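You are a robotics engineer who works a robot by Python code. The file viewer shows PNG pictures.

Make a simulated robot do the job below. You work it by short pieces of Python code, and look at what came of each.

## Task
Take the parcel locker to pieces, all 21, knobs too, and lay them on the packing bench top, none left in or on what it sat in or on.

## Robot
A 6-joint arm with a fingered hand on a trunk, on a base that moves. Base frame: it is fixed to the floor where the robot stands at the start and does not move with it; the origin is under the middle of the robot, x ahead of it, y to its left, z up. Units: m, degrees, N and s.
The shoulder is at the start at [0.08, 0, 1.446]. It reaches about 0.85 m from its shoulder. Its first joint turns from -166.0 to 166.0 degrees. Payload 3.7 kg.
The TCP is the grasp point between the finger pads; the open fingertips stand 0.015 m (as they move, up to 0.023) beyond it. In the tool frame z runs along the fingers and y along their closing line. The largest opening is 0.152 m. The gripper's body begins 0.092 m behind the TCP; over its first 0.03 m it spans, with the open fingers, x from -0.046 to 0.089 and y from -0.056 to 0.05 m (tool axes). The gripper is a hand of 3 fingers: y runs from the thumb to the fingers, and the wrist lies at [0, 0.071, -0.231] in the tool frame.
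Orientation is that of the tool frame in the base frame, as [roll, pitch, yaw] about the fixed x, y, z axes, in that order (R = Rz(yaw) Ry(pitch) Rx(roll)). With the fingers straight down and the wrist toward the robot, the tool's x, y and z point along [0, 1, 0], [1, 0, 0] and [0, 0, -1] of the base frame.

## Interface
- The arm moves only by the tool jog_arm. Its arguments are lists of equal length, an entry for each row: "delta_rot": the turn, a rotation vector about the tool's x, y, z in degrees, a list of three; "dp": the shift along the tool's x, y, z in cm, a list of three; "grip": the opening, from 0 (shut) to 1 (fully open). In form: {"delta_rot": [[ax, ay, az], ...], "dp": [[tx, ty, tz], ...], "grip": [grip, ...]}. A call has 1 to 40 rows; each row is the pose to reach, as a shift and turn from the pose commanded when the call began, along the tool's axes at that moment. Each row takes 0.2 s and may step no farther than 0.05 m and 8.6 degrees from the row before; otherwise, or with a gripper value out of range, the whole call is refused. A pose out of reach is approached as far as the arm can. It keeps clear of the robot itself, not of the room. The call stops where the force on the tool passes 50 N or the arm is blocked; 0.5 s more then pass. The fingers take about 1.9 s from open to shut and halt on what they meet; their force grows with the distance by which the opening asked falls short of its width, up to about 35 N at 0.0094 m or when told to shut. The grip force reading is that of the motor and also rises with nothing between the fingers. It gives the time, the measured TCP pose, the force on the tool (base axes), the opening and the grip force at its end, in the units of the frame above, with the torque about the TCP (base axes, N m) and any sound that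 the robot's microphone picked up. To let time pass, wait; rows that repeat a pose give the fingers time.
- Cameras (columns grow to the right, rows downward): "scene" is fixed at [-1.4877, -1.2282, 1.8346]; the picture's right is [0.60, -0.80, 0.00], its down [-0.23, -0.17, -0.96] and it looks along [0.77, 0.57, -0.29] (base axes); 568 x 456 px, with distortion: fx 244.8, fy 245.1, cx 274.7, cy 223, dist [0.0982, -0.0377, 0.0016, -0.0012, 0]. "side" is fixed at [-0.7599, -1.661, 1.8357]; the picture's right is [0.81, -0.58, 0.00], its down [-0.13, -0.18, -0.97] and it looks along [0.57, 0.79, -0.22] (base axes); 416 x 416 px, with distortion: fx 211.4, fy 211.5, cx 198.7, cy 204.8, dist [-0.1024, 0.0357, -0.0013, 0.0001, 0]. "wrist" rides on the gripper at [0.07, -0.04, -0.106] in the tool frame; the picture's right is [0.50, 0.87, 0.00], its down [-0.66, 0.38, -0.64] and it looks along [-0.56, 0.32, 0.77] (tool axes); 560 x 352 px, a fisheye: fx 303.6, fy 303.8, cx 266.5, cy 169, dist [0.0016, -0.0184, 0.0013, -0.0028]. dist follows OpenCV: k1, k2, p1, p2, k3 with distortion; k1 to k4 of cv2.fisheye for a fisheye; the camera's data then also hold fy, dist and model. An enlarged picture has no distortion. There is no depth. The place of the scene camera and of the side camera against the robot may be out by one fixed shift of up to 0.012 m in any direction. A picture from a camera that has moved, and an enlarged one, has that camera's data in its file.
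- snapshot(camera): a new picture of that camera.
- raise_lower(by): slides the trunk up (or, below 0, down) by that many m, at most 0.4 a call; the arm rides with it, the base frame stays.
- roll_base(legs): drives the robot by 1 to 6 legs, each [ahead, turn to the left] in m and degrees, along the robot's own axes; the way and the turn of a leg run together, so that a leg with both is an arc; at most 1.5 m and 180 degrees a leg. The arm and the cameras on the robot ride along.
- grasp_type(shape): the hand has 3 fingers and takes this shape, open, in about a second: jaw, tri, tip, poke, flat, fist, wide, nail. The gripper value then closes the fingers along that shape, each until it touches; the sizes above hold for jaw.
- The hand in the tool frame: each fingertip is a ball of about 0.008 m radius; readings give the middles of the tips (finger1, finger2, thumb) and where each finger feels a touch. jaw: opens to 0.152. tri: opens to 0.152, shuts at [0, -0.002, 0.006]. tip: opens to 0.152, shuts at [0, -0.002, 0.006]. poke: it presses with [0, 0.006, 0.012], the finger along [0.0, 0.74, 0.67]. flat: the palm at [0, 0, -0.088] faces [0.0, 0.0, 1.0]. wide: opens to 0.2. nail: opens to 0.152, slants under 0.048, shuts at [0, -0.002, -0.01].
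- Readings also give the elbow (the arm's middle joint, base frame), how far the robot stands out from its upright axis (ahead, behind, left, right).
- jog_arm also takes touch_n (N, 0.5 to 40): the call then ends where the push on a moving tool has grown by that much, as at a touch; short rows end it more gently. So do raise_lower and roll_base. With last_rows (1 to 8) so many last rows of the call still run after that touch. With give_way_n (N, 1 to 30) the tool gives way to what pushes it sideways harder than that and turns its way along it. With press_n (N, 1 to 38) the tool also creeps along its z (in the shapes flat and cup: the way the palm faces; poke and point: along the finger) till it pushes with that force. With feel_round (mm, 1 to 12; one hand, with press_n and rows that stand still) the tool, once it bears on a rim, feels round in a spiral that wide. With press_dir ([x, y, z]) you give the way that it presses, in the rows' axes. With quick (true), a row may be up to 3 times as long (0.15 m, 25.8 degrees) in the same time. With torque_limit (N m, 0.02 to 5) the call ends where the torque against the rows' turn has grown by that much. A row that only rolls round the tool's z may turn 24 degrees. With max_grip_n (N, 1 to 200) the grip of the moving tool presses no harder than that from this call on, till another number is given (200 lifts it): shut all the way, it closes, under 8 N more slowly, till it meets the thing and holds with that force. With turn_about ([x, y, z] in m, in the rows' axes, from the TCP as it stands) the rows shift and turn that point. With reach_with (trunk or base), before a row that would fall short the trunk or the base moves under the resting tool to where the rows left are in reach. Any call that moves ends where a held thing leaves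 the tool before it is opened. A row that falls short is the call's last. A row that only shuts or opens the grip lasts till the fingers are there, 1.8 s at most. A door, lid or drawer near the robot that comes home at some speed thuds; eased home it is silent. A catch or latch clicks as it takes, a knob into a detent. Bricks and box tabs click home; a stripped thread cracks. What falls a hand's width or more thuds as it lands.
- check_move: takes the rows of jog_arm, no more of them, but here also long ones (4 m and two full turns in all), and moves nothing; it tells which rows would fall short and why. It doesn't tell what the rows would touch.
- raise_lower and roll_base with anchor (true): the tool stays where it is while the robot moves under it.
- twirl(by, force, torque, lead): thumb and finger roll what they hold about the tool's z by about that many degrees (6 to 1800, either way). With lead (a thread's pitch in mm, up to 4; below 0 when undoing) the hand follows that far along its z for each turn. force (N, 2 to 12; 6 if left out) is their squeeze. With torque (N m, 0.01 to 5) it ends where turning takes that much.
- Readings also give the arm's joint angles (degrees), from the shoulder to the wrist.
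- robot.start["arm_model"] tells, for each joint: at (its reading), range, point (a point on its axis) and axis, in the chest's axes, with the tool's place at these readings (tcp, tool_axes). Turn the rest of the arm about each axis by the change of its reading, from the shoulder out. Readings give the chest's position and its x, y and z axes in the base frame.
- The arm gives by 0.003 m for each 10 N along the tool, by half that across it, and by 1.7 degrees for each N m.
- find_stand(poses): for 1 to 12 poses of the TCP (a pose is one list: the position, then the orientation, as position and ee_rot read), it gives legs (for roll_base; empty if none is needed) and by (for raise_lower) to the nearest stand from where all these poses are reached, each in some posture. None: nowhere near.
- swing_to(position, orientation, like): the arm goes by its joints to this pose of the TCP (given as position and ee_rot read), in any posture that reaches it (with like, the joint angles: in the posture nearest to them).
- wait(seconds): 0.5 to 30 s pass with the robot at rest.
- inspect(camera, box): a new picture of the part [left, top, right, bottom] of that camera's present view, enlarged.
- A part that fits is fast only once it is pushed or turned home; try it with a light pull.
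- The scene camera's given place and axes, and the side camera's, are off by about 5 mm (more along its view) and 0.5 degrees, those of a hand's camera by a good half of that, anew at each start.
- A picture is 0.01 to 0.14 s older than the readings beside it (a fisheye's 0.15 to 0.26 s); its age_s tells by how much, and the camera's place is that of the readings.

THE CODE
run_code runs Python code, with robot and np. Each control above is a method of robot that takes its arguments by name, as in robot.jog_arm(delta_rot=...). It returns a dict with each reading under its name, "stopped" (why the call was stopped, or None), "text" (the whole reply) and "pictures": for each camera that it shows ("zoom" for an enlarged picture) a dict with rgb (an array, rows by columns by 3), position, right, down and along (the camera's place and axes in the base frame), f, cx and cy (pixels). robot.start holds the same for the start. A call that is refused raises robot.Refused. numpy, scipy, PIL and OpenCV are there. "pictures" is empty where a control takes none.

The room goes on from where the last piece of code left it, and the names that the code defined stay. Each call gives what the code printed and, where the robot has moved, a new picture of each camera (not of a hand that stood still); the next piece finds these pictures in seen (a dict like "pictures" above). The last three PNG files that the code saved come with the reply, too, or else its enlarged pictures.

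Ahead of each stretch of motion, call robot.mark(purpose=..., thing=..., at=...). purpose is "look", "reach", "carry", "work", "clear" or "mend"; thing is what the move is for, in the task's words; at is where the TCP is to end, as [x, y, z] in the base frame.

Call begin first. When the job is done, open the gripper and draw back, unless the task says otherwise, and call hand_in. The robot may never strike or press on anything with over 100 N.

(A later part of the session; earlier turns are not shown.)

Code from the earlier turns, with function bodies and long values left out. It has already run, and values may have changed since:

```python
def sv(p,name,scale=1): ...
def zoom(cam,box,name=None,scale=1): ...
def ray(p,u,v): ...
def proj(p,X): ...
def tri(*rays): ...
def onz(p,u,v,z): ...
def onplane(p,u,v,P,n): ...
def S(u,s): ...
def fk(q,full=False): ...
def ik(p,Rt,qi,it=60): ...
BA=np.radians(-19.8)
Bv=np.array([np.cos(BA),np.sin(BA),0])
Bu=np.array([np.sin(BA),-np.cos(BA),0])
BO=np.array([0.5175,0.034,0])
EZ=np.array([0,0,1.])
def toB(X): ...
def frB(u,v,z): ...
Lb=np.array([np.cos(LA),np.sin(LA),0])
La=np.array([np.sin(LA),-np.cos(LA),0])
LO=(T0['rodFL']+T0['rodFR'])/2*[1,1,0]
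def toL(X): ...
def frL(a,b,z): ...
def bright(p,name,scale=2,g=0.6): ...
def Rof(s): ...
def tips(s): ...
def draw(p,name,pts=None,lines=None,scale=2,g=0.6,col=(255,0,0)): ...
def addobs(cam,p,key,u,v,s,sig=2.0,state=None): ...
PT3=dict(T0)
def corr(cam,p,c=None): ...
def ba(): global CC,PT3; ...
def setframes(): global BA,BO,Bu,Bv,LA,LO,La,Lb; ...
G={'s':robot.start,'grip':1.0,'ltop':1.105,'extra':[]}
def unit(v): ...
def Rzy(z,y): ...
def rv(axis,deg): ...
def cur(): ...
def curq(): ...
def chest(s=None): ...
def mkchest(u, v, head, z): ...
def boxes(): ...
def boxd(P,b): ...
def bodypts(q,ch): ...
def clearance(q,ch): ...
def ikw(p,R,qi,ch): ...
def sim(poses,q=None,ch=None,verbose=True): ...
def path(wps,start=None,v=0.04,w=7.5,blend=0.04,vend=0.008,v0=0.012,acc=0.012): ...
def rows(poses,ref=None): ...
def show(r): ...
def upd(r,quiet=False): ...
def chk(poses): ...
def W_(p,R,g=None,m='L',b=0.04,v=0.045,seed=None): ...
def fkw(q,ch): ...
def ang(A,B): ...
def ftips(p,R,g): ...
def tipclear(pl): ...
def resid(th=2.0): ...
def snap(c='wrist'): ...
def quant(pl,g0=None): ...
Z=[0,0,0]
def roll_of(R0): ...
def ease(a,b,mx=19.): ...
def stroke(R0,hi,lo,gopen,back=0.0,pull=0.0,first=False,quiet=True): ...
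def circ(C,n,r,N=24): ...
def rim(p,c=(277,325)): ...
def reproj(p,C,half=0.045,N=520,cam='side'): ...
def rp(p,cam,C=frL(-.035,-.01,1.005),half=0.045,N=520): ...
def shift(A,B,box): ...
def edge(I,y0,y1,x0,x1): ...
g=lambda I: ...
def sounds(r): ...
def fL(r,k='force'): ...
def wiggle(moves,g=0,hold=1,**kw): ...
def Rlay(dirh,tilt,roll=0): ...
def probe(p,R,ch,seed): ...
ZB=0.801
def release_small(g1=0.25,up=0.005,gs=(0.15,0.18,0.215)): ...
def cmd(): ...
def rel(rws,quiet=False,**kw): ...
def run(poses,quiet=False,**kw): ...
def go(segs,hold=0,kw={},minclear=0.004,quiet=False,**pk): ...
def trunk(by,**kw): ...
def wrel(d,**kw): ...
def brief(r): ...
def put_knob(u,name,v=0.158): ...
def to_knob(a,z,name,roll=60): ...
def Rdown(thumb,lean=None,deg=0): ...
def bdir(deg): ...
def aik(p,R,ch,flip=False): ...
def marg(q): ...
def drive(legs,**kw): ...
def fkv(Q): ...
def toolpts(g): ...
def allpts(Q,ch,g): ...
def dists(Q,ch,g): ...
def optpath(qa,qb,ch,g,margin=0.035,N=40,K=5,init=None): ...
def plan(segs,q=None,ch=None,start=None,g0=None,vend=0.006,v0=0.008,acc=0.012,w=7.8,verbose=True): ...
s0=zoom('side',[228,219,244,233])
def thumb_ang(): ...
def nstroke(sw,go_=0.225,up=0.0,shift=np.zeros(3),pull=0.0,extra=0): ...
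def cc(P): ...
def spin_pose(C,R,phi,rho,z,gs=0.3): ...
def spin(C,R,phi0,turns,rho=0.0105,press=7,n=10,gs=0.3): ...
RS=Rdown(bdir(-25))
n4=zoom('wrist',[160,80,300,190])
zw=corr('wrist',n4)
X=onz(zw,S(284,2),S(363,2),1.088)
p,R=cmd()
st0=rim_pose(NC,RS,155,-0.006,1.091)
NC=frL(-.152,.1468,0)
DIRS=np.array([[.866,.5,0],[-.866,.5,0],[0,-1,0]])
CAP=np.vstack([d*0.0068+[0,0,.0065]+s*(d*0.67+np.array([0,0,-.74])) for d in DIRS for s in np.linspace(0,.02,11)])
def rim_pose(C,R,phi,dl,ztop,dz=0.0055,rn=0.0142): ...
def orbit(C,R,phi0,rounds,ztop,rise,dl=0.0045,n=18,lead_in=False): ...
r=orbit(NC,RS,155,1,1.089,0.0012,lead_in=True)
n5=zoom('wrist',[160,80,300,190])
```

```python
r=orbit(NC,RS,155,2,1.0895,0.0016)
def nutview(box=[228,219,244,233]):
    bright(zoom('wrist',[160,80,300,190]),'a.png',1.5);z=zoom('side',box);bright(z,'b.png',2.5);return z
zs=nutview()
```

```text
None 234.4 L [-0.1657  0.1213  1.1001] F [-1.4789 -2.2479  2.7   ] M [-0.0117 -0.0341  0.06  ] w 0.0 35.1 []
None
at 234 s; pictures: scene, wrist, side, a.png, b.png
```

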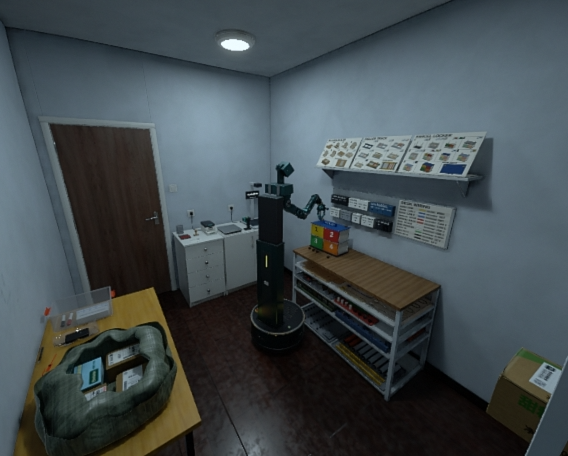

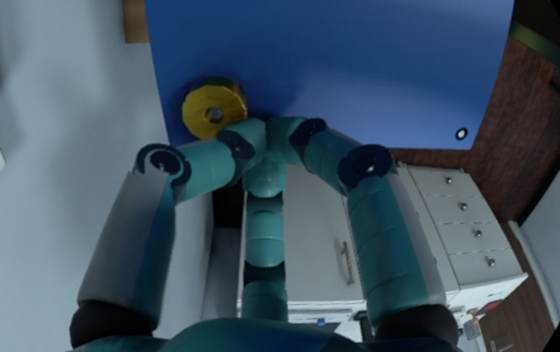

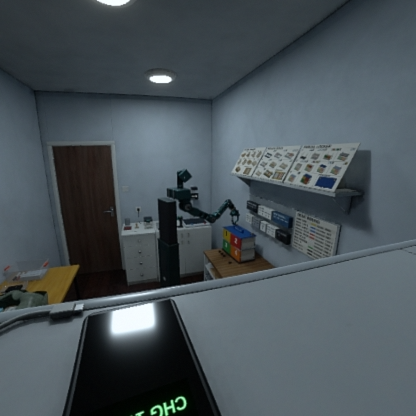

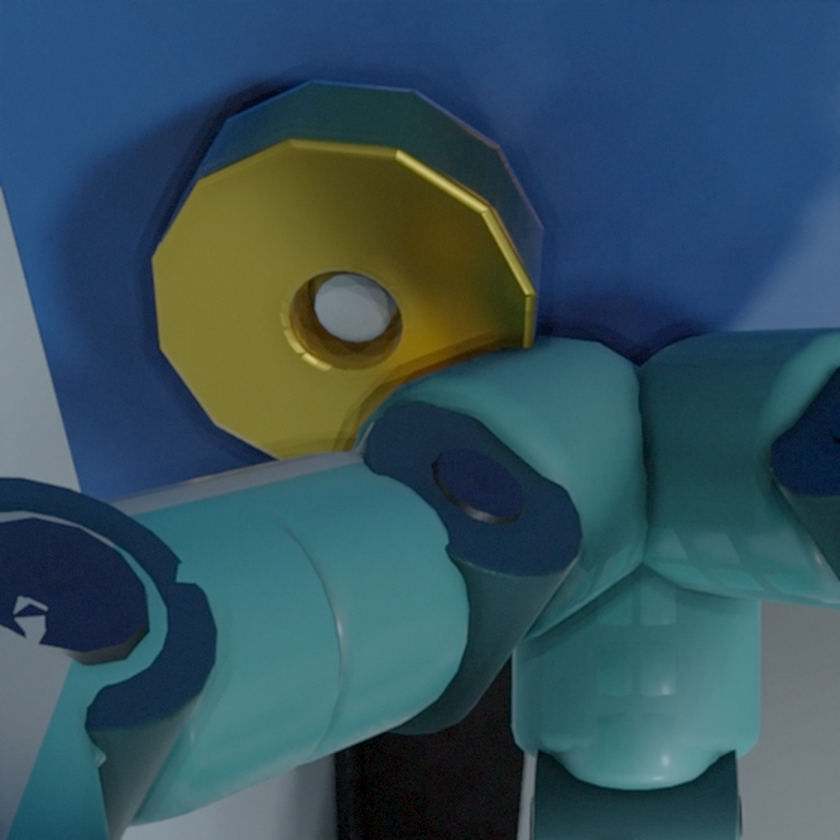

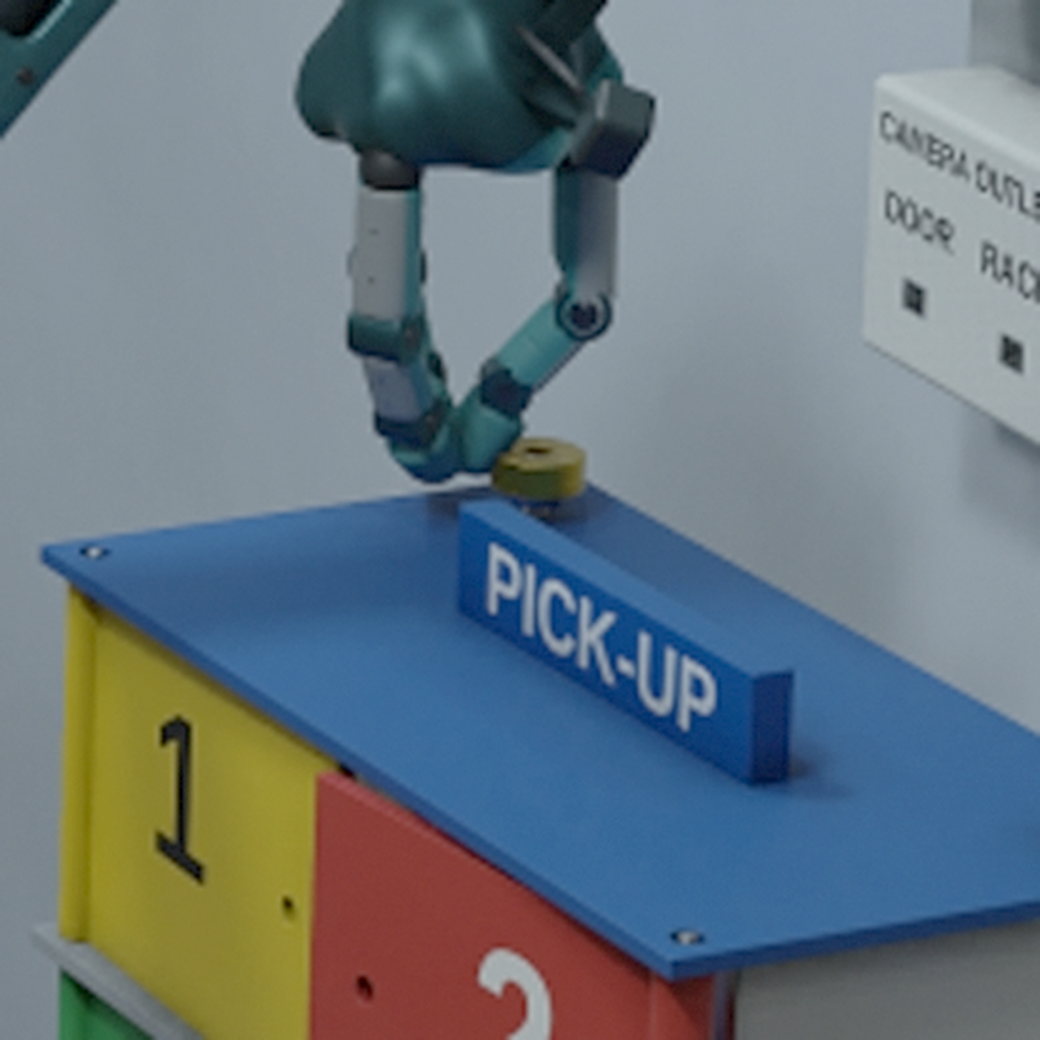

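```python
def nut_top(zs,C):
    I=rp(zs,'side',C=C,half=0.03,N=600);y=(I[...,0]+I[...,1]-2*I[...,2]);m=(y>25).astype(float)
    col=m[:,300:340].mean(1);ys=np.where(col>.5)[0];return (ys.min(),ys.max())
C0=NC+1.088*EZ
print(nut_top(s0,C0),nut_top(zs,C0))
r=orbit(NC,RS,155,1,1.0915,0.001)
zs=nutview();print(nut_top(zs,C0))
```

```text
(np.int64(344), np.int64(393)) (np.int64(239), np.int64(348))
None 238.6 L [-0.1663  0.1213  1.0999] F [-2.6489 -1.7273  1.8   ] M [0.0458 0.0223 0.01  ] w 0.0 35.2 []
None
(np.int64(239), np.int64(347))
at 239 s; pictures: scene, wrist, side, a.png, b.png
```

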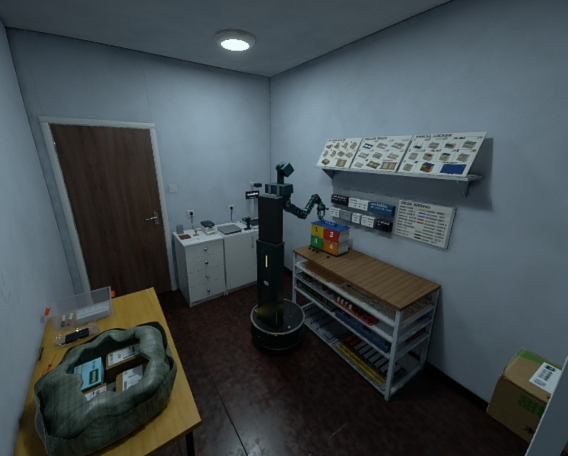

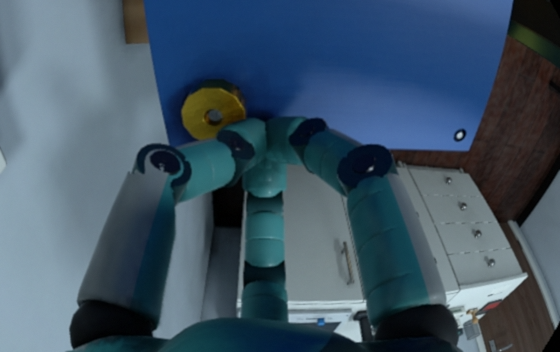

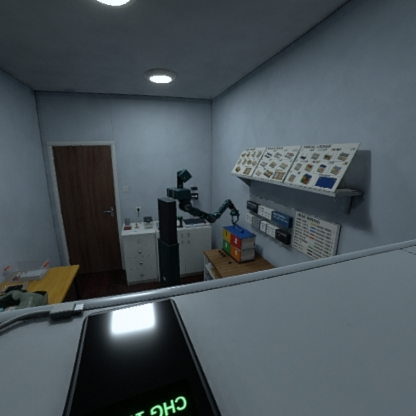

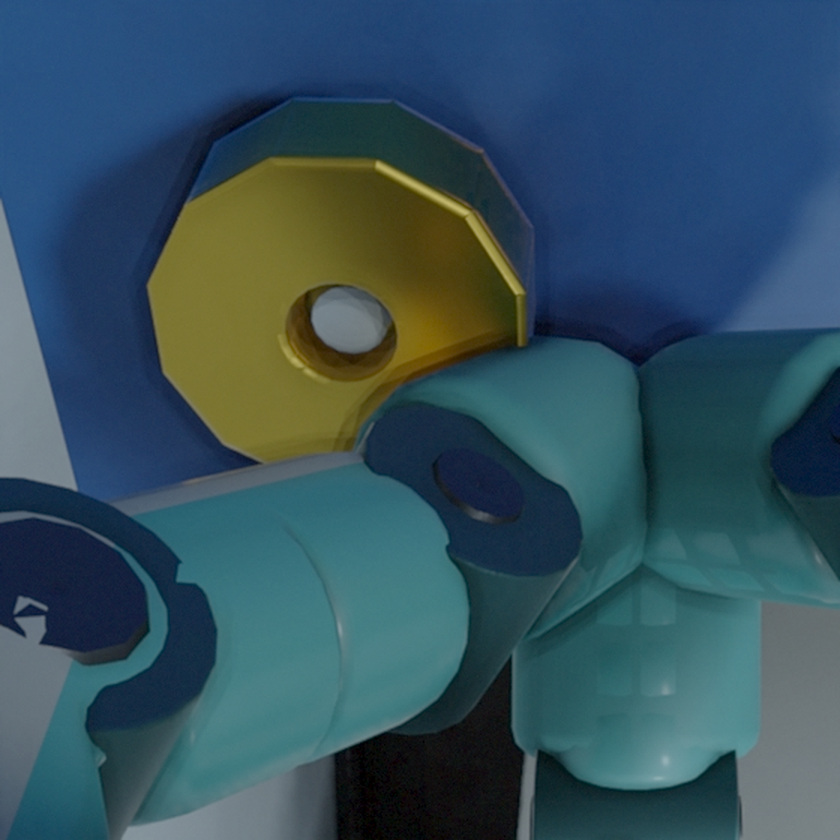

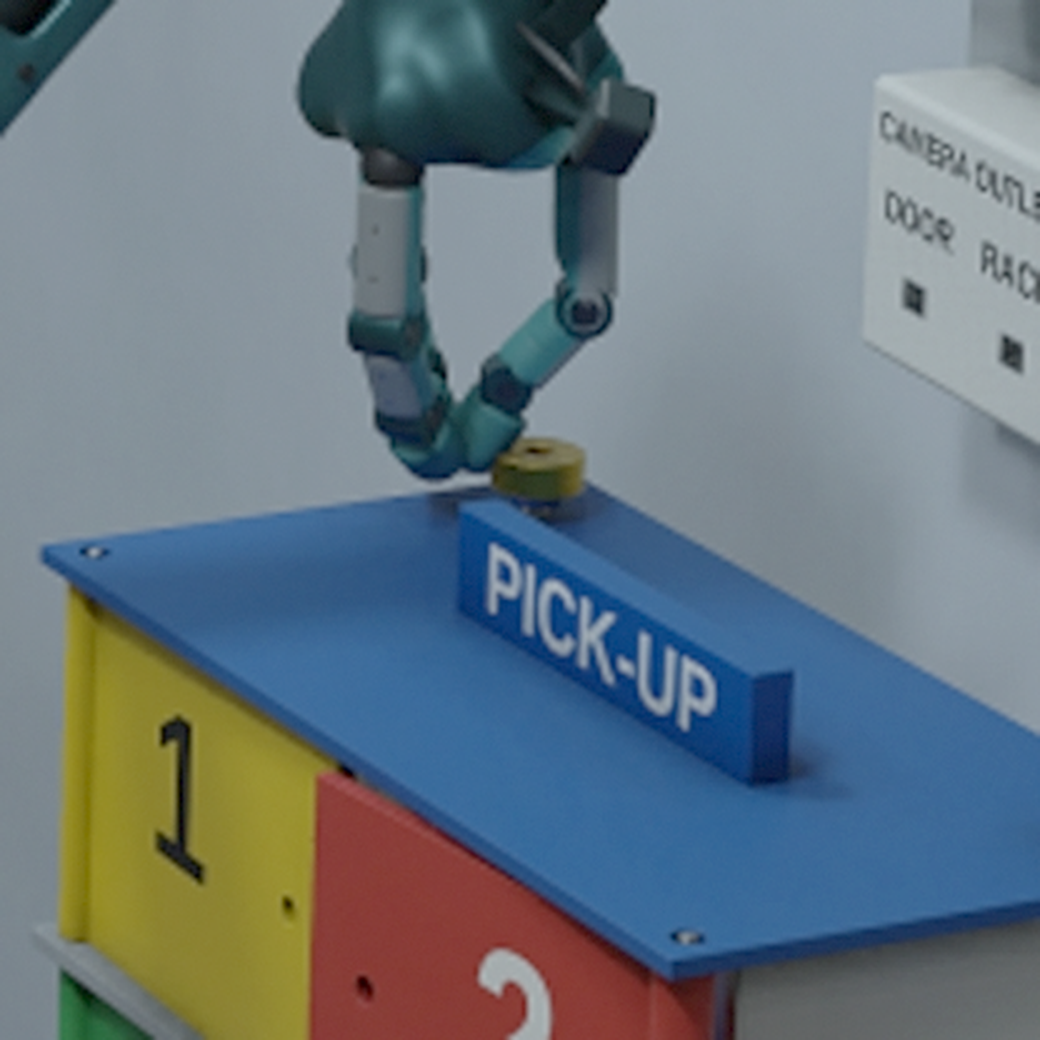

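```python
def take_nut(C,th,name,zg=1.0922):
    p,R=cmd();e=unit((p-C)*[1,1,0]);Rg=Rdown(bdir(th));tg=C*[1,1,0]+zg*EZ+Rg@np.array([0,-0.0005,0])
    robot.mark(purpose='reach',thing=name,at=tg.tolist())
    r=go([W_(p+0.006*e+0.017*EZ,R,0.0,b=.008,v=.02),W_(tg+0.024*EZ,Rg,0.3,b=.008,v=.015),W_(tg,Rg,0.3,v=.008)],quiet=True);brief(r)
    r=rel([(Z,Z,0)],quiet=True,max_grip_n=20);brief(r);print(r.get('touch'))
    robot.mark(purpose='work',thing=name,at=(tg+0.02*EZ).tolist())
    r=rel([([0,0,-.004*i],[0,0,-6*i],0) for i in range(1,6)],quiet=True,touch_n=7);brief(r);return r
r=take_nut(NC,-42,'left nut')
zs=nutview()
```

```text
None 241.1 L [-0.1523  0.1476  1.0924] F [ 0.0162  0.7278 -0.6   ] M [-0.0362 -0.0198 -0.03  ] w 0.0452 0.1 []
None 242.4 L [-0.1523  0.1473  1.0923] F [0.8246 0.0092 0.3   ] M [-0.0412 -0.0005 -0.01  ] w 0.0246 14.3 []
[[0.0128, 0.0092, 0.0064], [-0.0117, 0.0075, 0.0058], [0.0011, -0.0141, 0.0064]]
None 243.9 L [-0.153   0.1466  1.1125] F [-0.6219 -0.7831 -0.6   ] M [ 0.0173 -0.0265 -0.03  ] w 0.0233 20.4 []
at 244 s; pictures: scene, wrist, side, a.png, b.png
```

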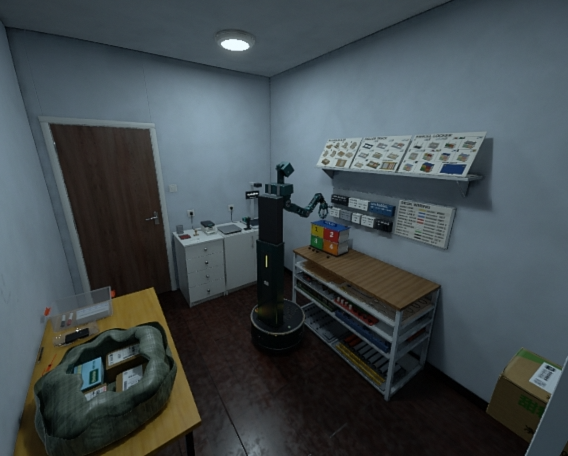

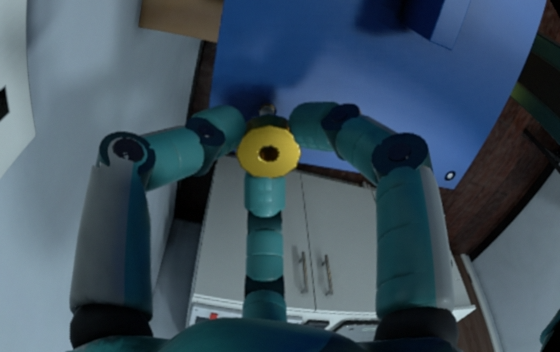

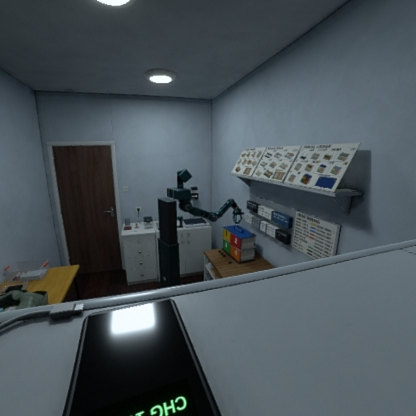

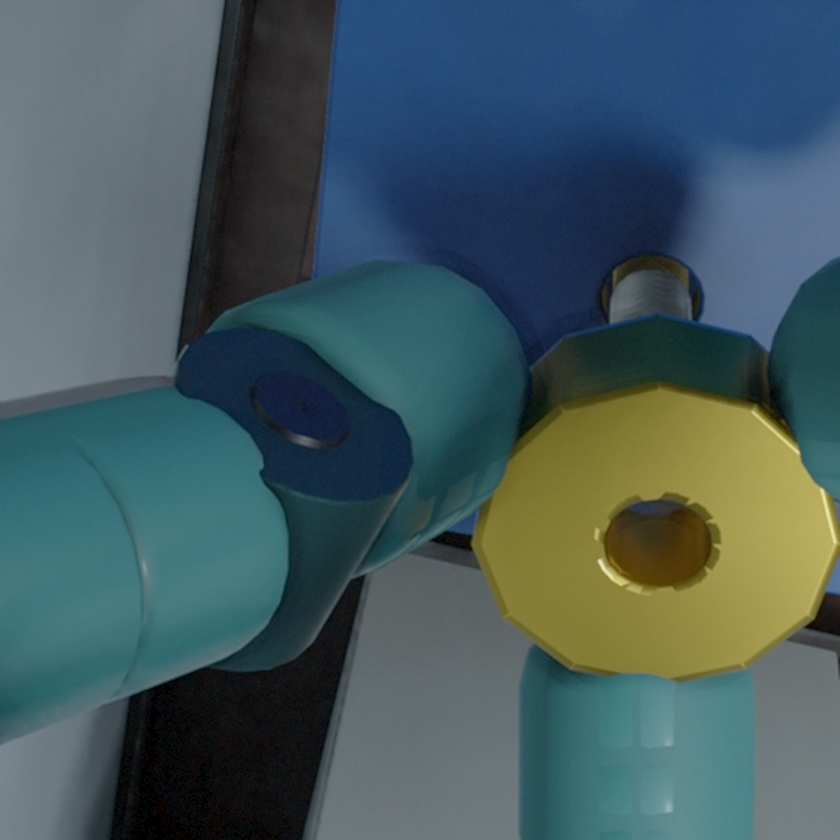

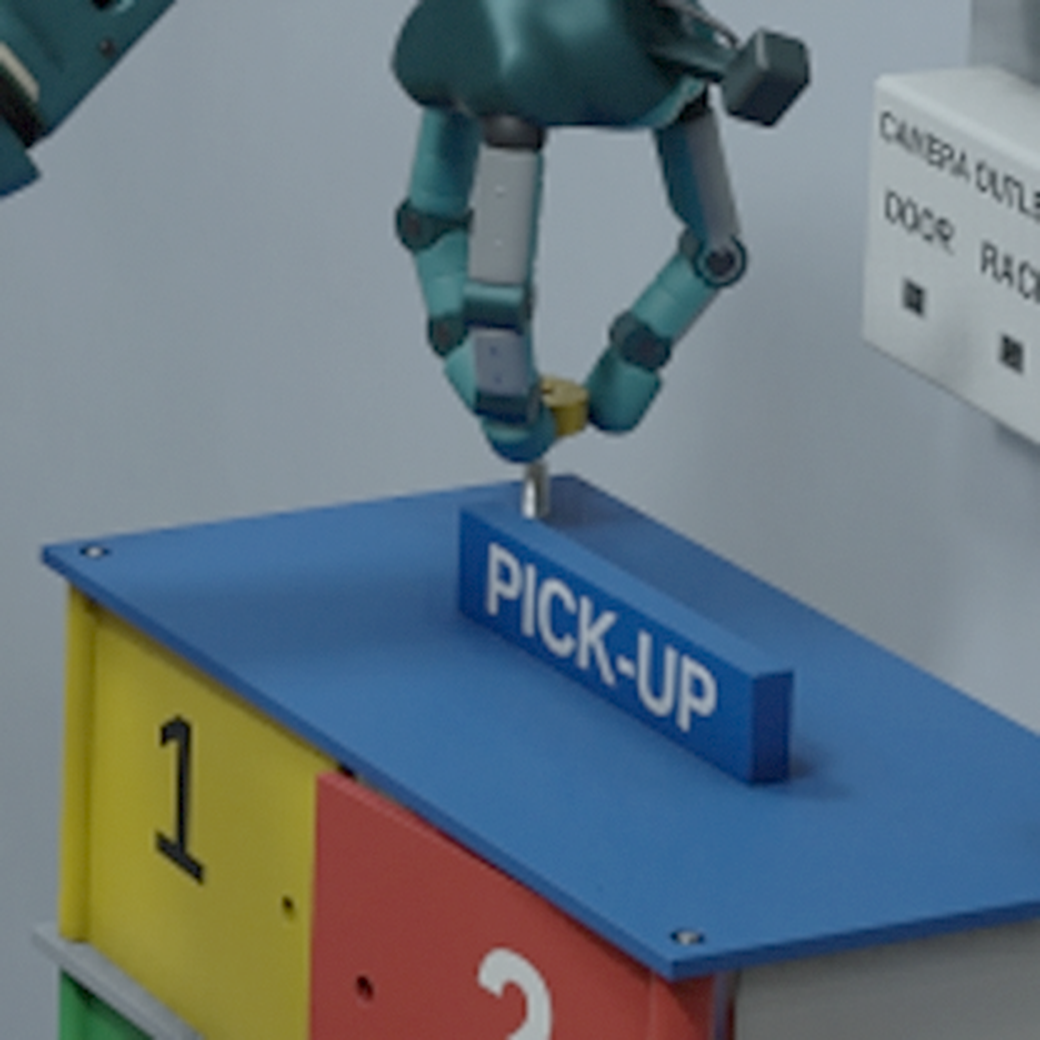

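```python
zs=corr('side',zoom('side',[218,218,260,266]))
for uv in [(95,718),(143,764),(192,807),(320,961)]: print(toB(onz(zs,S(uv[0],2.5),S(uv[1],2.5),ZB+.011)))
ML=np.stack([La,Lb,EZ],1);MB=np.stack([Bu,Bv,EZ],1)
G['extra']=[('sign',LO,ML,[-.082,.073,1.07],[.082,.089,1.106]),('rodL',LO,ML,[-.156,.143,1.07],[-.148,.151,1.09]),('nutR',LO,ML,[.133,.13,1.07],[.163,.16,1.088]),('door2',LO,ML,[0,-.025,.945],[.1,0,1.07]),('knobs',BO,MB,[.07,.145,ZB],[.215,.19,ZB+.022]),('knob1',BO,MB,[.34,.145,ZB],[.37,.19,ZB+.022])]
def put_nut(u,v,name,th=-60):
    p,R=cmd();Rp=Rdown(bdir(th));tg=frB(u,v,ZB+0.0185)
    robot.mark(purpose='carry',thing=name,at=tg.tolist())
    r=go([W_(p+0.012*EZ,R,b=.01,v=.03),W_(tg+0.04*EZ-0.01*Bv,Rp,m='O',b=.03),W_(tg,Rp,v=.015)],vend=.004);brief(r)
    robot.mark(purpose='clear',thing=name,at=(tg+0.05*EZ).tolist())
    r=rel([(Z,Z,0.26)],quiet=True);brief(r);return r
r=put_nut(0.253,0.153,'left nut')
bright(zoom('side',[212,244,240,270]),'a.png',2.5)
```

```text
[0.0937 0.1501 0.812 ]
[0.1488 0.1538 0.812 ]
[0.1987 0.159  0.812 ]
[0.3558 0.1554 0.812 ]
{'n': 18, 'err': 0.0, 'margin': array([136.,  65.,  24., 106.,   5.,   5.]), 'clear': (0.019, 'hand/door2', 17), 'free': (0.032, 'hand/door2', 13), 'minq5': 77, 'qend': array([  28.,    9.,   94.,  -31.,  -77., -128.])}
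{'stopped': None, 'time': 248.0, 'position': [0.603, -0.2335, 0.8213], 'force': [-0.1, 0.0, -1.5], 'moment': [-0.03, 0.03, -0.03], 'width': 0.0232, 'finger_force': 14.2, 'joint angles': [28.1, 8.4, 0.0, 94.6, -31.3, -77.4, -128.2]} L [ 0.0351 -0.0838  0.8213] B [0.254  0.153  0.8213] chest z 1.3593
   touch : [[0.0141, 0.0079, 0.0062], [-0.0104, 0.0072, 0.0054], [0.0016, -0.0136, 0.006]]
   joints allow a turn about the tool's z of : [70.0, -30.0]
None 248.0 L [ 0.0351 -0.0838  0.8213] F [ 0.0253 -0.0967 -1.5   ] M [-0.0214 -0.0366 -0.03  ] w 0.0232 14.2 []
None 249.2 L [ 0.0351 -0.0835  0.8211] F [-0.0922 -0.4376  0.5   ] M [-0.0071 -0.0122  0.03  ] w 0.0391 0.2 []
at 249 s; pictures: scene, wrist, side, a.png
```

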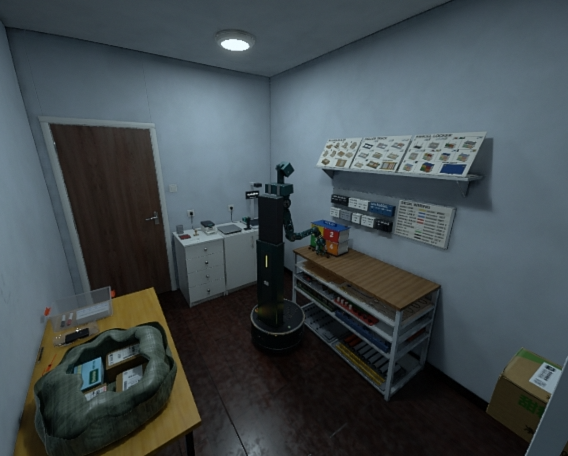

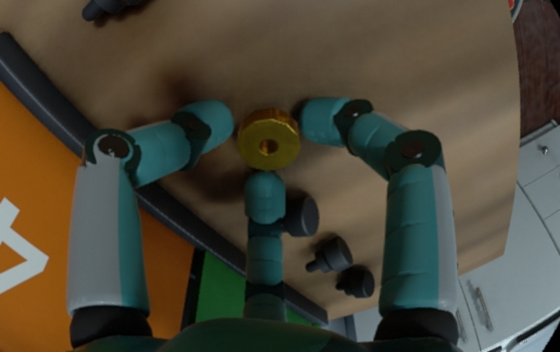

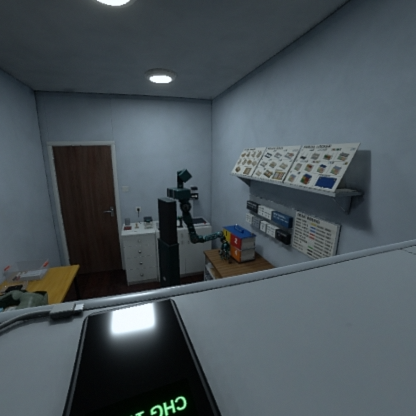

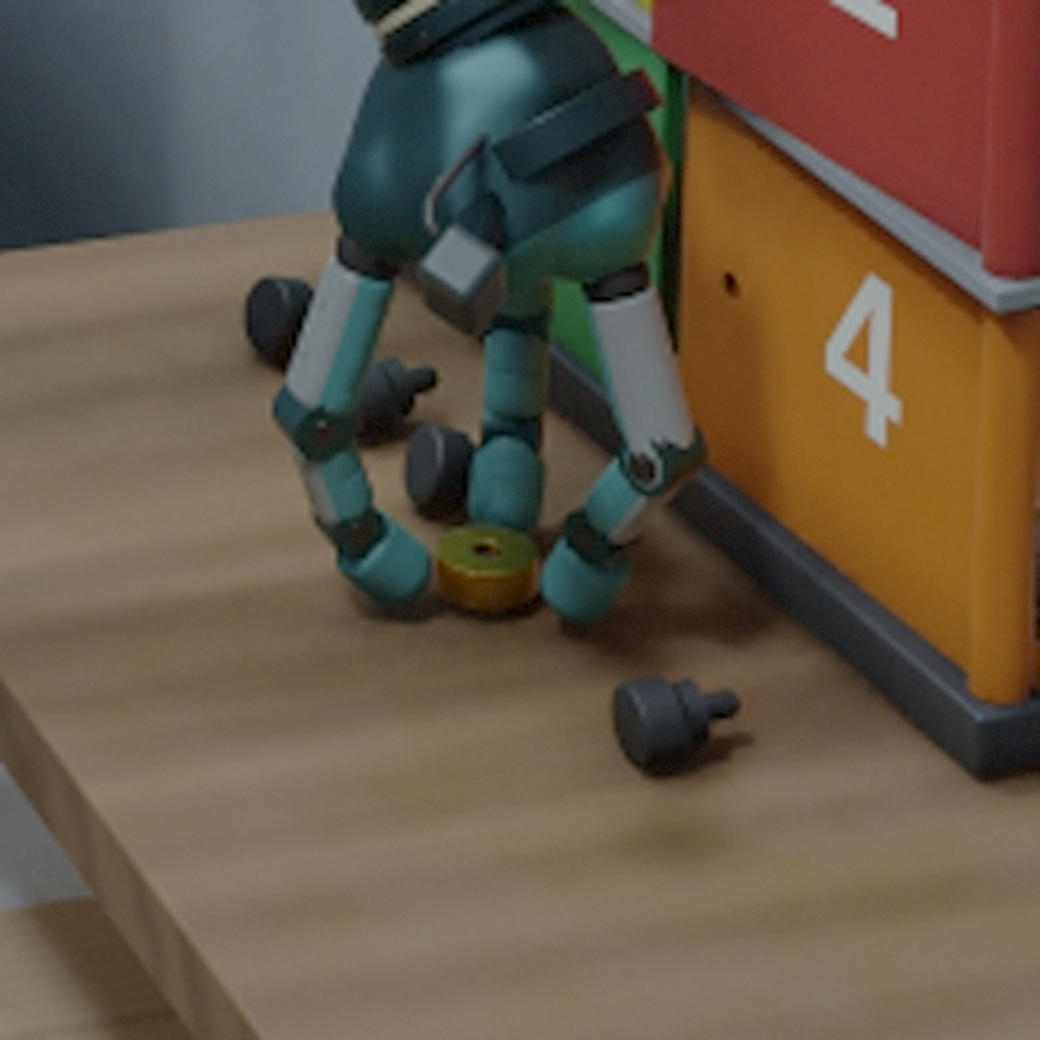

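```python
def Rpick(thumb,lean=0):   # lean about the pinch axis, + toward the tool's x
    R=Rzy(-EZ,-unit(thumb));return R@rv([0,1,0],-lean)
def lay_pose(foot,h,L,phi,theta,g,lc,lam=0,side=0):
    h=unit(h);R=Rlay(h,theta)@rv([0,1,0],-lam);f=np.radians(phi)
    ball=foot+lc*(-np.cos(f)*h+np.sin(f)*EZ)+0.008*(-np.sin(f)*h-np.cos(f)*EZ)
    return ball-R@np.array([0,-(0.008+0.076*g),0.006]),R
def zrange(poses,u,v,h,dm=.594):
    ok=[]
    for z in np.arange(1.0,1.481,.02):
        ch=mkchest(u,v,h,z);good=True
        for p,R in poses:
            q,d=aik(p,R,ch)
            if q is None or d>dm or marg(q).min()<2.5 or dists(q[None],ch,.2)[0][0,:16].min()<0.01: good=False;break
        if good: ok.append(z)
    return (round(ok[0],2),round(ok[-1],2)) if ok else None
print(Rpick(Lb,20)[:,2]@La,Rpick(-La,20)[:,2]@Lb)
T={}
zt=1.063;zl=.936
T['nutR']=[(PT3['nutR']+.027*bdir(f),Rdown(bdir(-18))) for f in (0,30,-60)]+[(PT3['nutR'],Rdown(bdir(-45)))]
T['roof pick']=[(frL(.03,.081,1.095+z),Rpick(Lb,20)) for z in (0,.06)]
for nm,z0,lift in (('U',zt,.15),('L',zl,.27)):
    T['doorL'+nm]=[(frL(-.09,0,z0+z),Rpick(Lb,0)) for z in (0,lift)]
    T['doorR'+nm]=[(frL(.09,0,z0+z),Rpick(Lb,0)) for z in (0,lift)]
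    for a,lam in ((-.168,-20),(0,0),(0,-20),(.168,0),(.168,-20)): T['side%.2f'%a+nm+str(lam)]=[(frL(a,.075,z0+z),Rpick(-La,lam)) for z in (0,.04)]
    for lam in (0,20): T['back'+nm+str(lam)]=[(frL(.02,.164,z0+z),Rpick(Lb,lam)) for z in (0,lift)]
def layposes(foot,h): return [lay_pose(foot,h,.119,55,55,.1,.11),lay_pose(foot,h,.119,12,50,.2,.116),lay_pose(foot,h,.119,11,52,.55,.13)]
for i in range(6): T['slot%d'%i]=layposes(frB(.52+.127*i,.075,ZB),Bu)
for nm,u,v in (('r4back',.58,.53),('r3L',.49,.402),('r3R',.675,.402),('r2L',.49,.274),('r2R',.675,.274),('front',.2,.125)): T[nm]=layposes(frB(u,v,ZB),Bv)
T['roofput']=[(frB(1.068,.32,.83+z),Rpick(Bu,20)) for z in (0,.04)]
for lam in (0,-20): T['deckput%d'%lam]=[(frB(.868,.35,.825+z),Rpick(Bv,lam)) for z in (0,.04)]
T['deckpick']=[(frL(0,.08,.96+z),Rpick(-La,-20)) for z in (0,.16)]
lt=G['ltop'];G['ltop']=.95
STS=[(.44,-.295,0),(.48,-.295,0),(.5,-.295,10),(.5,-.295,-30),(.64,-.295,-15)]
print(STS)
for k,ps in T.items(): print('%-16s'%k,[zrange(ps,*s) for s in STS])
G['ltop']=lt
```

```text
-0.34202014332566866 -0.3420201433256687
[(0.44, -0.295, 0), (0.48, -0.295, 0), (0.5, -0.295, 10), (0.5, -0.295, -30), (0.64, -0.295, -15)]
nutR             [(np.float64(1.18), np.float64(1.44)), (np.float64(1.24), np.float64(1.4)), (np.float64(1.26), np.float64(1.38)), None, None]
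roof pick        [(np.float64(1.04), np.float64(1.48)), (np.float64(1.06), np.float64(1.48)), (np.float64(1.06), np.float64(1.48)), (np.float64(1.1), np.float64(1.48)), (np.float64(1.26), np.float64(1.42))]
doorLU           [(np.float64(1.38), np.float64(1.48)), (np.float64(1.14), np.float64(1.48)), (np.float64(1.16), np.float64(1.48)), (np.float64(1.26), np.float64(1.48)), None]
doorRU           [None, (np.float64(1.48), np.float64(1.48)), (np.float64(1.46), np.float64(1.48)), (np.float64(1.4), np.float64(1.48)), (np.float64(1.18), np.float64(1.48))]
side-0.17U-20    [(np.float64(1.1), np.float64(1.48)), (np.float64(1.16), np.float64(1.44)), (np.float64(1.18), np.float64(1.42)), None, None]
side0.00U0       [(np.float64(1.3), np.float64(1.48)), (np.float64(1.16), np.float64(1.46)), (np.float64(1.18), np.float64(1.44)), None, None]
side0.00U-20     [(np.float64(1.28), np.float64(1.48)), (np.float64(1.22), np.float64(1.48)), (np.float64(1.22), np.float64(1.48)), (np.float64(1.06), np.float64(1.48)), (np.float64(1.26), np.float64(1.34))]
side0.17U0       [(np.float64(1.44), np.float64(1.48)), (np.float64(1.42), np.float64(1.48)), (np.float64(1.4), np.float64(1.48)), (np.float64(1.34), np.float64(1.48)), (np.float64(1.26), np.float64(1.36))]
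side0.17U-20     [(np.float64(1.4), np.float64(1.48)), (np.float64(1.36), np.float64(1.48)), (np.float64(1.36), np.float64(1.48)), (np.float64(1.3), np.float64(1.48)), (np.float64(1.04), np.float64(1.48))]
backU0           [(np.float64(1.34), np.float64(1.38)), None, None, None, None]
backU20          [(np.float64(1.26), np.float64(1.44)), (np.float64(1.3), np.float64(1.4)), (np.float64(1.32), np.float64(1.4)), None, None]
doorLL           [(np.float64(1.1), np.float64(1.48)), (np.float64(1.14), np.float64(1.46)), (np.float64(1.16), np.float64(1.46)), (np.float64(1.26), np.float64(1.36)), None]
doorRL           [None, None, None, None, None]
side-0.17L-20    [(np.float64(1.0), np.float64(1.38)), (np.float64(1.04), np.float64(1.32)), (np.float64(1.04), np.float64(1.3)), None, None]
side0.00L0       [None, None, None, None, None]
side0.00L-20     [None, None, None, None, None]
side0.17L0       [(np.float64(1.32), np.float64(1.4)), (np.float64(1.28), np.float64(1.4)), (np.float64(1.28), np.float64(1.38)), (np.float64(1.2), np.float64(1.34)), (np.float64(1.14), np.float64(1.24))]
side0.17L-20     [(np.float64(1.26), np.float64(1.48)), (np.float64(1.24), np.float64(1.48)), (np.float64(1.24), np.float64(1.48)), (np.float64(1.18), np.float64(1.48)), (np.float64(1.0), np.float64(1.44))]
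backL0           [None, None, None, None, None]
backL20          [None, None, None, None, None]
slot0            [(np.float64(1.4), np.float64(1.48)), (np.float64(1.4), np.float64(1.48)), (np.float64(1.4), np.float64(1.48)), (np.float64(1.4), np.float64(1.48)), (np.float64(1.36), np.float64(1.44))]
slot1            [(np.float64(1.42), np.float64(1.48)), (np.float64(1.42), np.float64(1.48)), (np.float64(1.42), np.float64(1.48)), (np.float64(1.4), np.float64(1.48)), (np.float64(1.4), np.float64(1.48))]
slot2            [(np.float64(1.42), np.float64(1.48)), (np.float64(1.42), np.float64(1.48)), (np.float64(1.42), np.float64(1.48)), (np.float64(1.42), np.float64(1.48)), (np.float64(1.42), np.float64(1.48))]
slot3            [(np.float64(1.38), np.float64(1.48)), (np.float64(1.4), np.float64(1.48)), (np.float64(1.4), np.float64(1.48)), (np.float64(1.4), np.float64(1.48)), (np.float64(1.42), np.float64(1.48))]
slot4            [(np.float64(1.3), np.float64(1.38)), (np.float64(1.32), np.float64(1.42)), (np.float64(1.34), np.float64(1.44)), (np.float64(1.36), np.float64(1.46)), (np.float64(1.4), np.float64(1.48))]
slot5            [None, None, None, (np.float64(1.24), np.float64(1.3)), (np.float64(1.36), np.float64(1.48))]
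r4back           [None, None, None, None, None]
r3L              [(np.float64(1.36), np.float64(1.46)), (np.float64(1.36), np.float64(1.46)), (np.float64(1.36), np.float64(1.46)), (np.float64(1.34), np.float64(1.44)), (np.float64(1.32), np.float64(1.42))]
r3R              [(np.float64(1.3), np.float64(1.38)), (np.float64(1.32), np.float64(1.4)), (np.float64(1.32), np.float64(1.4)), (np.float64(1.32), np.float64(1.42)), (np.float64(1.36), np.float64(1.46))]
r2L              [(np.float64(1.42), np.float64(1.48)), (np.float64(1.42), np.float64(1.48)), (np.float64(1.42), np.float64(1.48)), (np.float64(1.42), np.float64(1.48)), (np.float64(1.4), np.float64(1.48))]
r2R              [(np.float64(1.4), np.float64(1.48)), (np.float64(1.4), np.float64(1.48)), (np.float64(1.4), np.float64(1.48)), (np.float64(1.42), np.float64(1.48)), (np.float64(1.42), np.float64(1.48))]
front            [(np.float64(1.42), np.float64(1.48)), (np.float64(1.42), np.float64(1.48)), (np.float64(1.42), np.float64(1.48)), (np.float64(1.4), np.float64(1.48)), (np.float64(1.32), np.float64(1.4))]
roofput          [None, None, None, None, (np.float64(1.0), np.float64(1.2))]
deckput0         [None, None, None, None, (np.float64(1.0), np.float64(1.3))]
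deckput-20       [None, (np.float64(1.0), np.float64(1.14)), (np.float64(1.0), np.float64(1.16)), (np.float64(1.0), np.float64(1.22)), (np.float64(1.04), np.float64(1.34))]
deckpick         [None, None, None, None, None]
at 249 s; pictures: none, as the robot has not moved
```

```python
def det(name,poses,st,zs):
    for z in zs:
        ch=mkchest(*st,z);o=[]
        for p,R in poses:
            q,d=aik(p,R,ch);o.append('d%.3f'%d if q is None else 'd%.3f %s c%.3f'%(d,q[[2,3,4,5]].round(0),dists(q[None],ch,.2)[0][0,:16].min()))
        print(name,z,' | '.join(o))
def layposes(foot,h): return [lay_pose(foot,h,.119,42,42,.1,.11),lay_pose(foot,h,.119,12,43,.2,.116),lay_pose(foot,h,.119,11,47,.55,.13)]
G['ltop']=.95;stA=(.46,-.295,0)
for k in ('doorRL','doorRU','side0.00L0','backL20','deckpick'): det(k,T[k],stA,(1.25,1.36,1.47))
det('doorRL lean',[(frL(.09,0,zl+z),Rpick(Lb,-20)) for z in (0,.27)],stA,(1.25,1.36,1.47))
det('r4',layposes(frB(.58,.53,ZB),Bv),stA,(1.15,1.25,1.35))
det('r3R',layposes(frB(.675,.402,ZB),Bv),stA,(1.25,1.35,1.45))
det('slot1',layposes(frB(.65,.075,ZB),Bu),stA,(1.25,1.35,1.45))
det('slot4',layposes(frB(1.03,.075,ZB),Bu),stA,(1.25,1.35,1.45))
det('slot5',layposes(frB(1.155,.075,ZB),Bu),stA,(1.15,1.25))
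G['ltop']=lt
```

```text
doorRL 1.25 d0.423 [ 106.  -11. -101. -169.] c-0.013 | d0.455 [  97.  -14. -131. -176.] c0.102
doorRL 1.36 d0.458 [  96.  -11.  -82. -166.] c-0.013 | d0.422 [ 106.  -13. -123. -174.] c0.136
doorRL 1.47 d0.514 [  78.  -12.  -60. -161.] c-0.013 | d0.416 [ 108.  -11. -109. -171.] c0.159
doorRU 1.25 d0.417 [ 108.  -12. -119. -173.] c0.095 | d0.458 [  96.  -14. -131. -177.] c0.106
doorRU 1.36 d0.420 [ 107.  -11. -104. -170.] c0.106 | d0.423 [ 106.  -13. -124. -174.] c0.138
doorRU 1.47 d0.451 [  98.  -11.  -85. -166.] c0.106 | d0.416 [ 108.  -11. -110. -171.] c0.154
side0.00L0 1.25 d0.567 [ 56.  39. -99. 116.] c-0.042 | d0.562 [  58.   40. -103.  119.] c-0.009
side0.00L0 1.36 d0.593 [ 38.  39. -83. 103.] c-0.042 | d0.581 [ 47.  39. -90. 108.] c-0.009
side0.00L0 1.47 d0.637 | d0.619
backL20 1.25 d0.581 [  48.    9.  -64. -162.] c-0.017 | d0.598 [  34.    8.  -83. -160.] c0.049
backL20 1.36 d0.609 | d0.576 [  51.    8.  -82. -160.] c0.049
backL20 1.47 d0.654 | d0.574 [  52.    8.  -71. -161.] c0.049
deckpick 1.25 d0.495 [ 85.  33. -98. 113.] c0.008 | d0.497 [  84.   36. -113.  124.] c0.084
deckpick 1.36 d0.522 [ 75.  33. -83. 104.] c0.008 | d0.490 [  87.   34. -103.  117.] c0.132
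deckpick 1.47 d0.570 [ 54.  37. -64.  90.] c0.008 | d0.507 [ 81.  33. -90. 108.] c0.132
doorRL lean 1.25 d0.454 [  97.  -32. -100. -176.] c-0.023 | d0.476 [  91.  -39. -124.  165.] c0.116
doorRL lean 1.36 d0.490 [  87.  -32.  -83. -166.] c-0.023 | d0.448 [  99.  -36. -118.  171.] c0.150
doorRL lean 1.47 d0.546 [  66.  -35.  -64. -153.] c-0.023 | d0.446 [ 100.  -33. -106.  179.] c0.157
r4 1.15 d0.556 [  61.    2. -111.  -12.] c0.098 | d0.544 [  67.    2. -110.  -12.] c0.094 | d0.561 [  59.    1. -113.  -12.] c0.098
r4 1.25 d0.575 [ 51.   2. -95. -12.] c0.098 | d0.572 [ 53.   2. -93. -13.] c0.116 | d0.583 [ 46.   1. -95. -12.] c0.098
r4 1.35 d0.611 | d0.614 | d0.621
r3R 1.25 d0.491 [  86.    4. -113.  -26.] c0.123 | d0.492 [  86.    4. -109.  -27.] c0.108 | d0.499 [  83.    2. -114.  -27.] c0.121
r3R 1.35 d0.532 [ 72.   4. -95. -27.] c0.141 | d0.541 [ 68.   3. -89. -29.] c0.116 | d0.543 [ 67.   1. -95. -27.] c0.141
r3R 1.45 d0.587 [ 43.   4. -70. -29.] c0.147 | d0.602 [ 28.   4. -58. -31.] c0.116 | d0.600 [ 31.   2. -66. -28.] c0.141
slot1 1.25 d0.331 [ 129.  -12. -138.   84.] c0.106 | d0.355 [ 123.   -9. -129.   91.] c0.096 | d0.340 [ 127.   -4. -134.   90.] c0.101
slot1 1.35 d0.389 [ 115.   -9. -116.   89.] c0.086 | d0.421 [ 107.   -7. -107.   95.] c0.082 | d0.401 [ 112.   -3. -112.   91.] c0.084
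slot1 1.45 d0.462 [ 95.  -8. -94.  92.] c0.081 | d0.497 [ 84.  -7. -85.  97.] c0.084 | d0.476 [ 91.  -3. -90.  92.] c0.081
slot4 1.25 d0.492 [  86.   -5. -114.   36.] c0.125 | d0.495 [  85.   -5. -109.   38.] c0.116 | d0.501 [  83.   -2. -115.   37.] c0.124
slot4 1.35 d0.533 [ 71.  -5. -95.  38.] c0.120 | d0.543 [ 67.  -4. -89.  40.] c0.116 | d0.544 [ 67.  -2. -95.  38.] c0.121
slot4 1.45 d0.588 [ 42.  -5. -70.  40.] c0.125 | d0.605 [ 23.  -5. -56.  43.] c0.116 | d0.601 [ 30.  -2. -66.  39.] c0.129
slot5 1.15 d0.572 [  53.   -4. -107.   29.] c0.134 | d0.562 [  58.   -4. -106.   30.] c0.116 | d0.577 [  50.   -2. -108.   30.] c0.134
slot5 1.25 d0.591 [ 40.  -4. -90.  30.] c0.132 | d0.589 [ 42.  -4. -88.  32.] c0.116 | d0.598 [ 33.  -2. -89.  30.] c0.133
at 249 s; pictures: none, as the robot has not moved
```

```python
def here():
    c=chest();b=toB(c[0]);return b[0],b[1],np.degrees(np.arctan2(c[1][1,0],c[1][0,0])-BA)
def legs_to(u,v,h,back=False):
    u0,v0,h0=here();d=np.hypot(u-u0,v-v0);a=np.degrees(np.arctan2(-(u-u0),v-v0))
    if back: a=(a+360)%360-180;d=-d
    return [[0,float((a-h0+180)%360-180)],[float(d),0],[0,float((h-a+180)%360-180)]]
print(here(),legs_to(.49,-.296,5))
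p,R=cmd();nR=PT3['nutR'].copy()
robot.mark(purpose='reach',thing='right nut',at=nR.tolist())
r=go([W_(p+0.03*EZ,R,v=.015,b=.02),W_(p+0.12*EZ-0.02*Bv,R)],quiet=True)
r=drive(legs_to(.49,-.296,5));print(here())
```

```text
(np.float64(0.16875183427558638), np.float64(-0.30395985504391015), np.float64(19.811477294510922)) [[0, -108.39209860382914], [0.32134676484075636, 0], [0, 93.58062130931819]]
{'stopped': "stopped in leg 2: the robot was blocked (the scanner: something stands in the base's way); the commanded pose is now the measured one", 'time': 261.6, 'position': [-0.172, -0.48, 0.9404], 'force': [-0.1, 0.6, -0.1], 'moment': [0.01, 0.02, 0.02], 'width': 0.0395, 'finger_force': 0.0, 'joint angles': [28.2, 11.4, 0.0, 117.9, -30.9, -100.0, -141.8]} L [ 0.4699 -0.7711  0.9404] B [ 0.7478 -0.4931  0.9404] chest z 1.3596
   stops so far : 1
   stopped in leg 2 : the robot was blocked (the scanner: something stands in the base's way); the commanded pose is now the measured one
base [ 0.3566 -0.2929] -86.35154803753326
(np.float64(0.3556872204986478), np.float64(-0.2913546427238085), np.float64(-86.58417804899128))
at 262 s; pictures: scene, wrist, side
```

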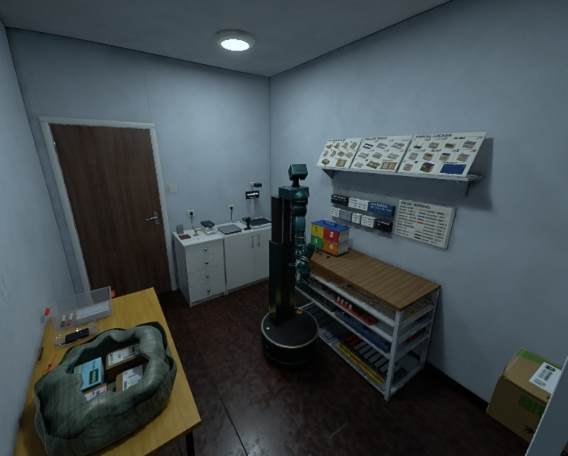

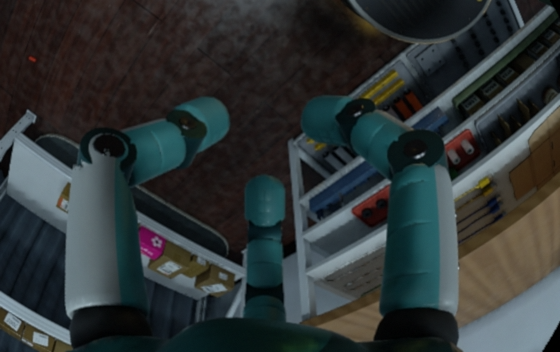

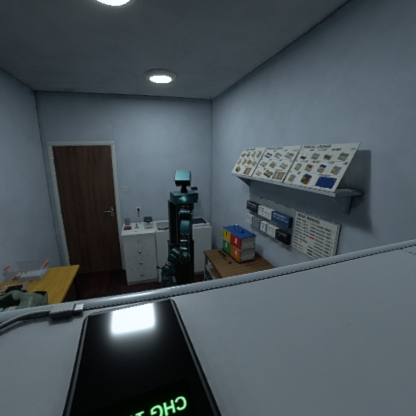

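```python
bright(zoom('scene',[262,300,362,385]),'a.png',2,.5)
legs=legs_to(.487,-.297,5);print(legs)
r=drive(legs);print(here())
```

```text
[[0, -5.877547981261955], [0.13143407518275685, 0], [0, 97.46172603025326]]
{'stopped': None, 'time': 267.4, 'position': [0.4145, -0.6134, 0.9411], 'force': [0.5, 0.3, 0.5], 'moment': [-0.01, 0.03, 0.0], 'width': 0.0397, 'finger_force': 0.1, 'joint angles': [28.2, 11.4, 0.0, 117.9, -30.9, -100.0, -141.8]} L [ 0.4503 -0.1699  0.9411] B [0.6752 0.104  0.9411] chest z 1.3598
   stops so far : 1
base [ 0.4875 -0.2971] 5.448451962466738
(np.float64(0.48671375388472554), np.float64(-0.2973335681144669), np.float64(5.377303677583251))
at 267 s; pictures: scene, wrist, side, a.png
```

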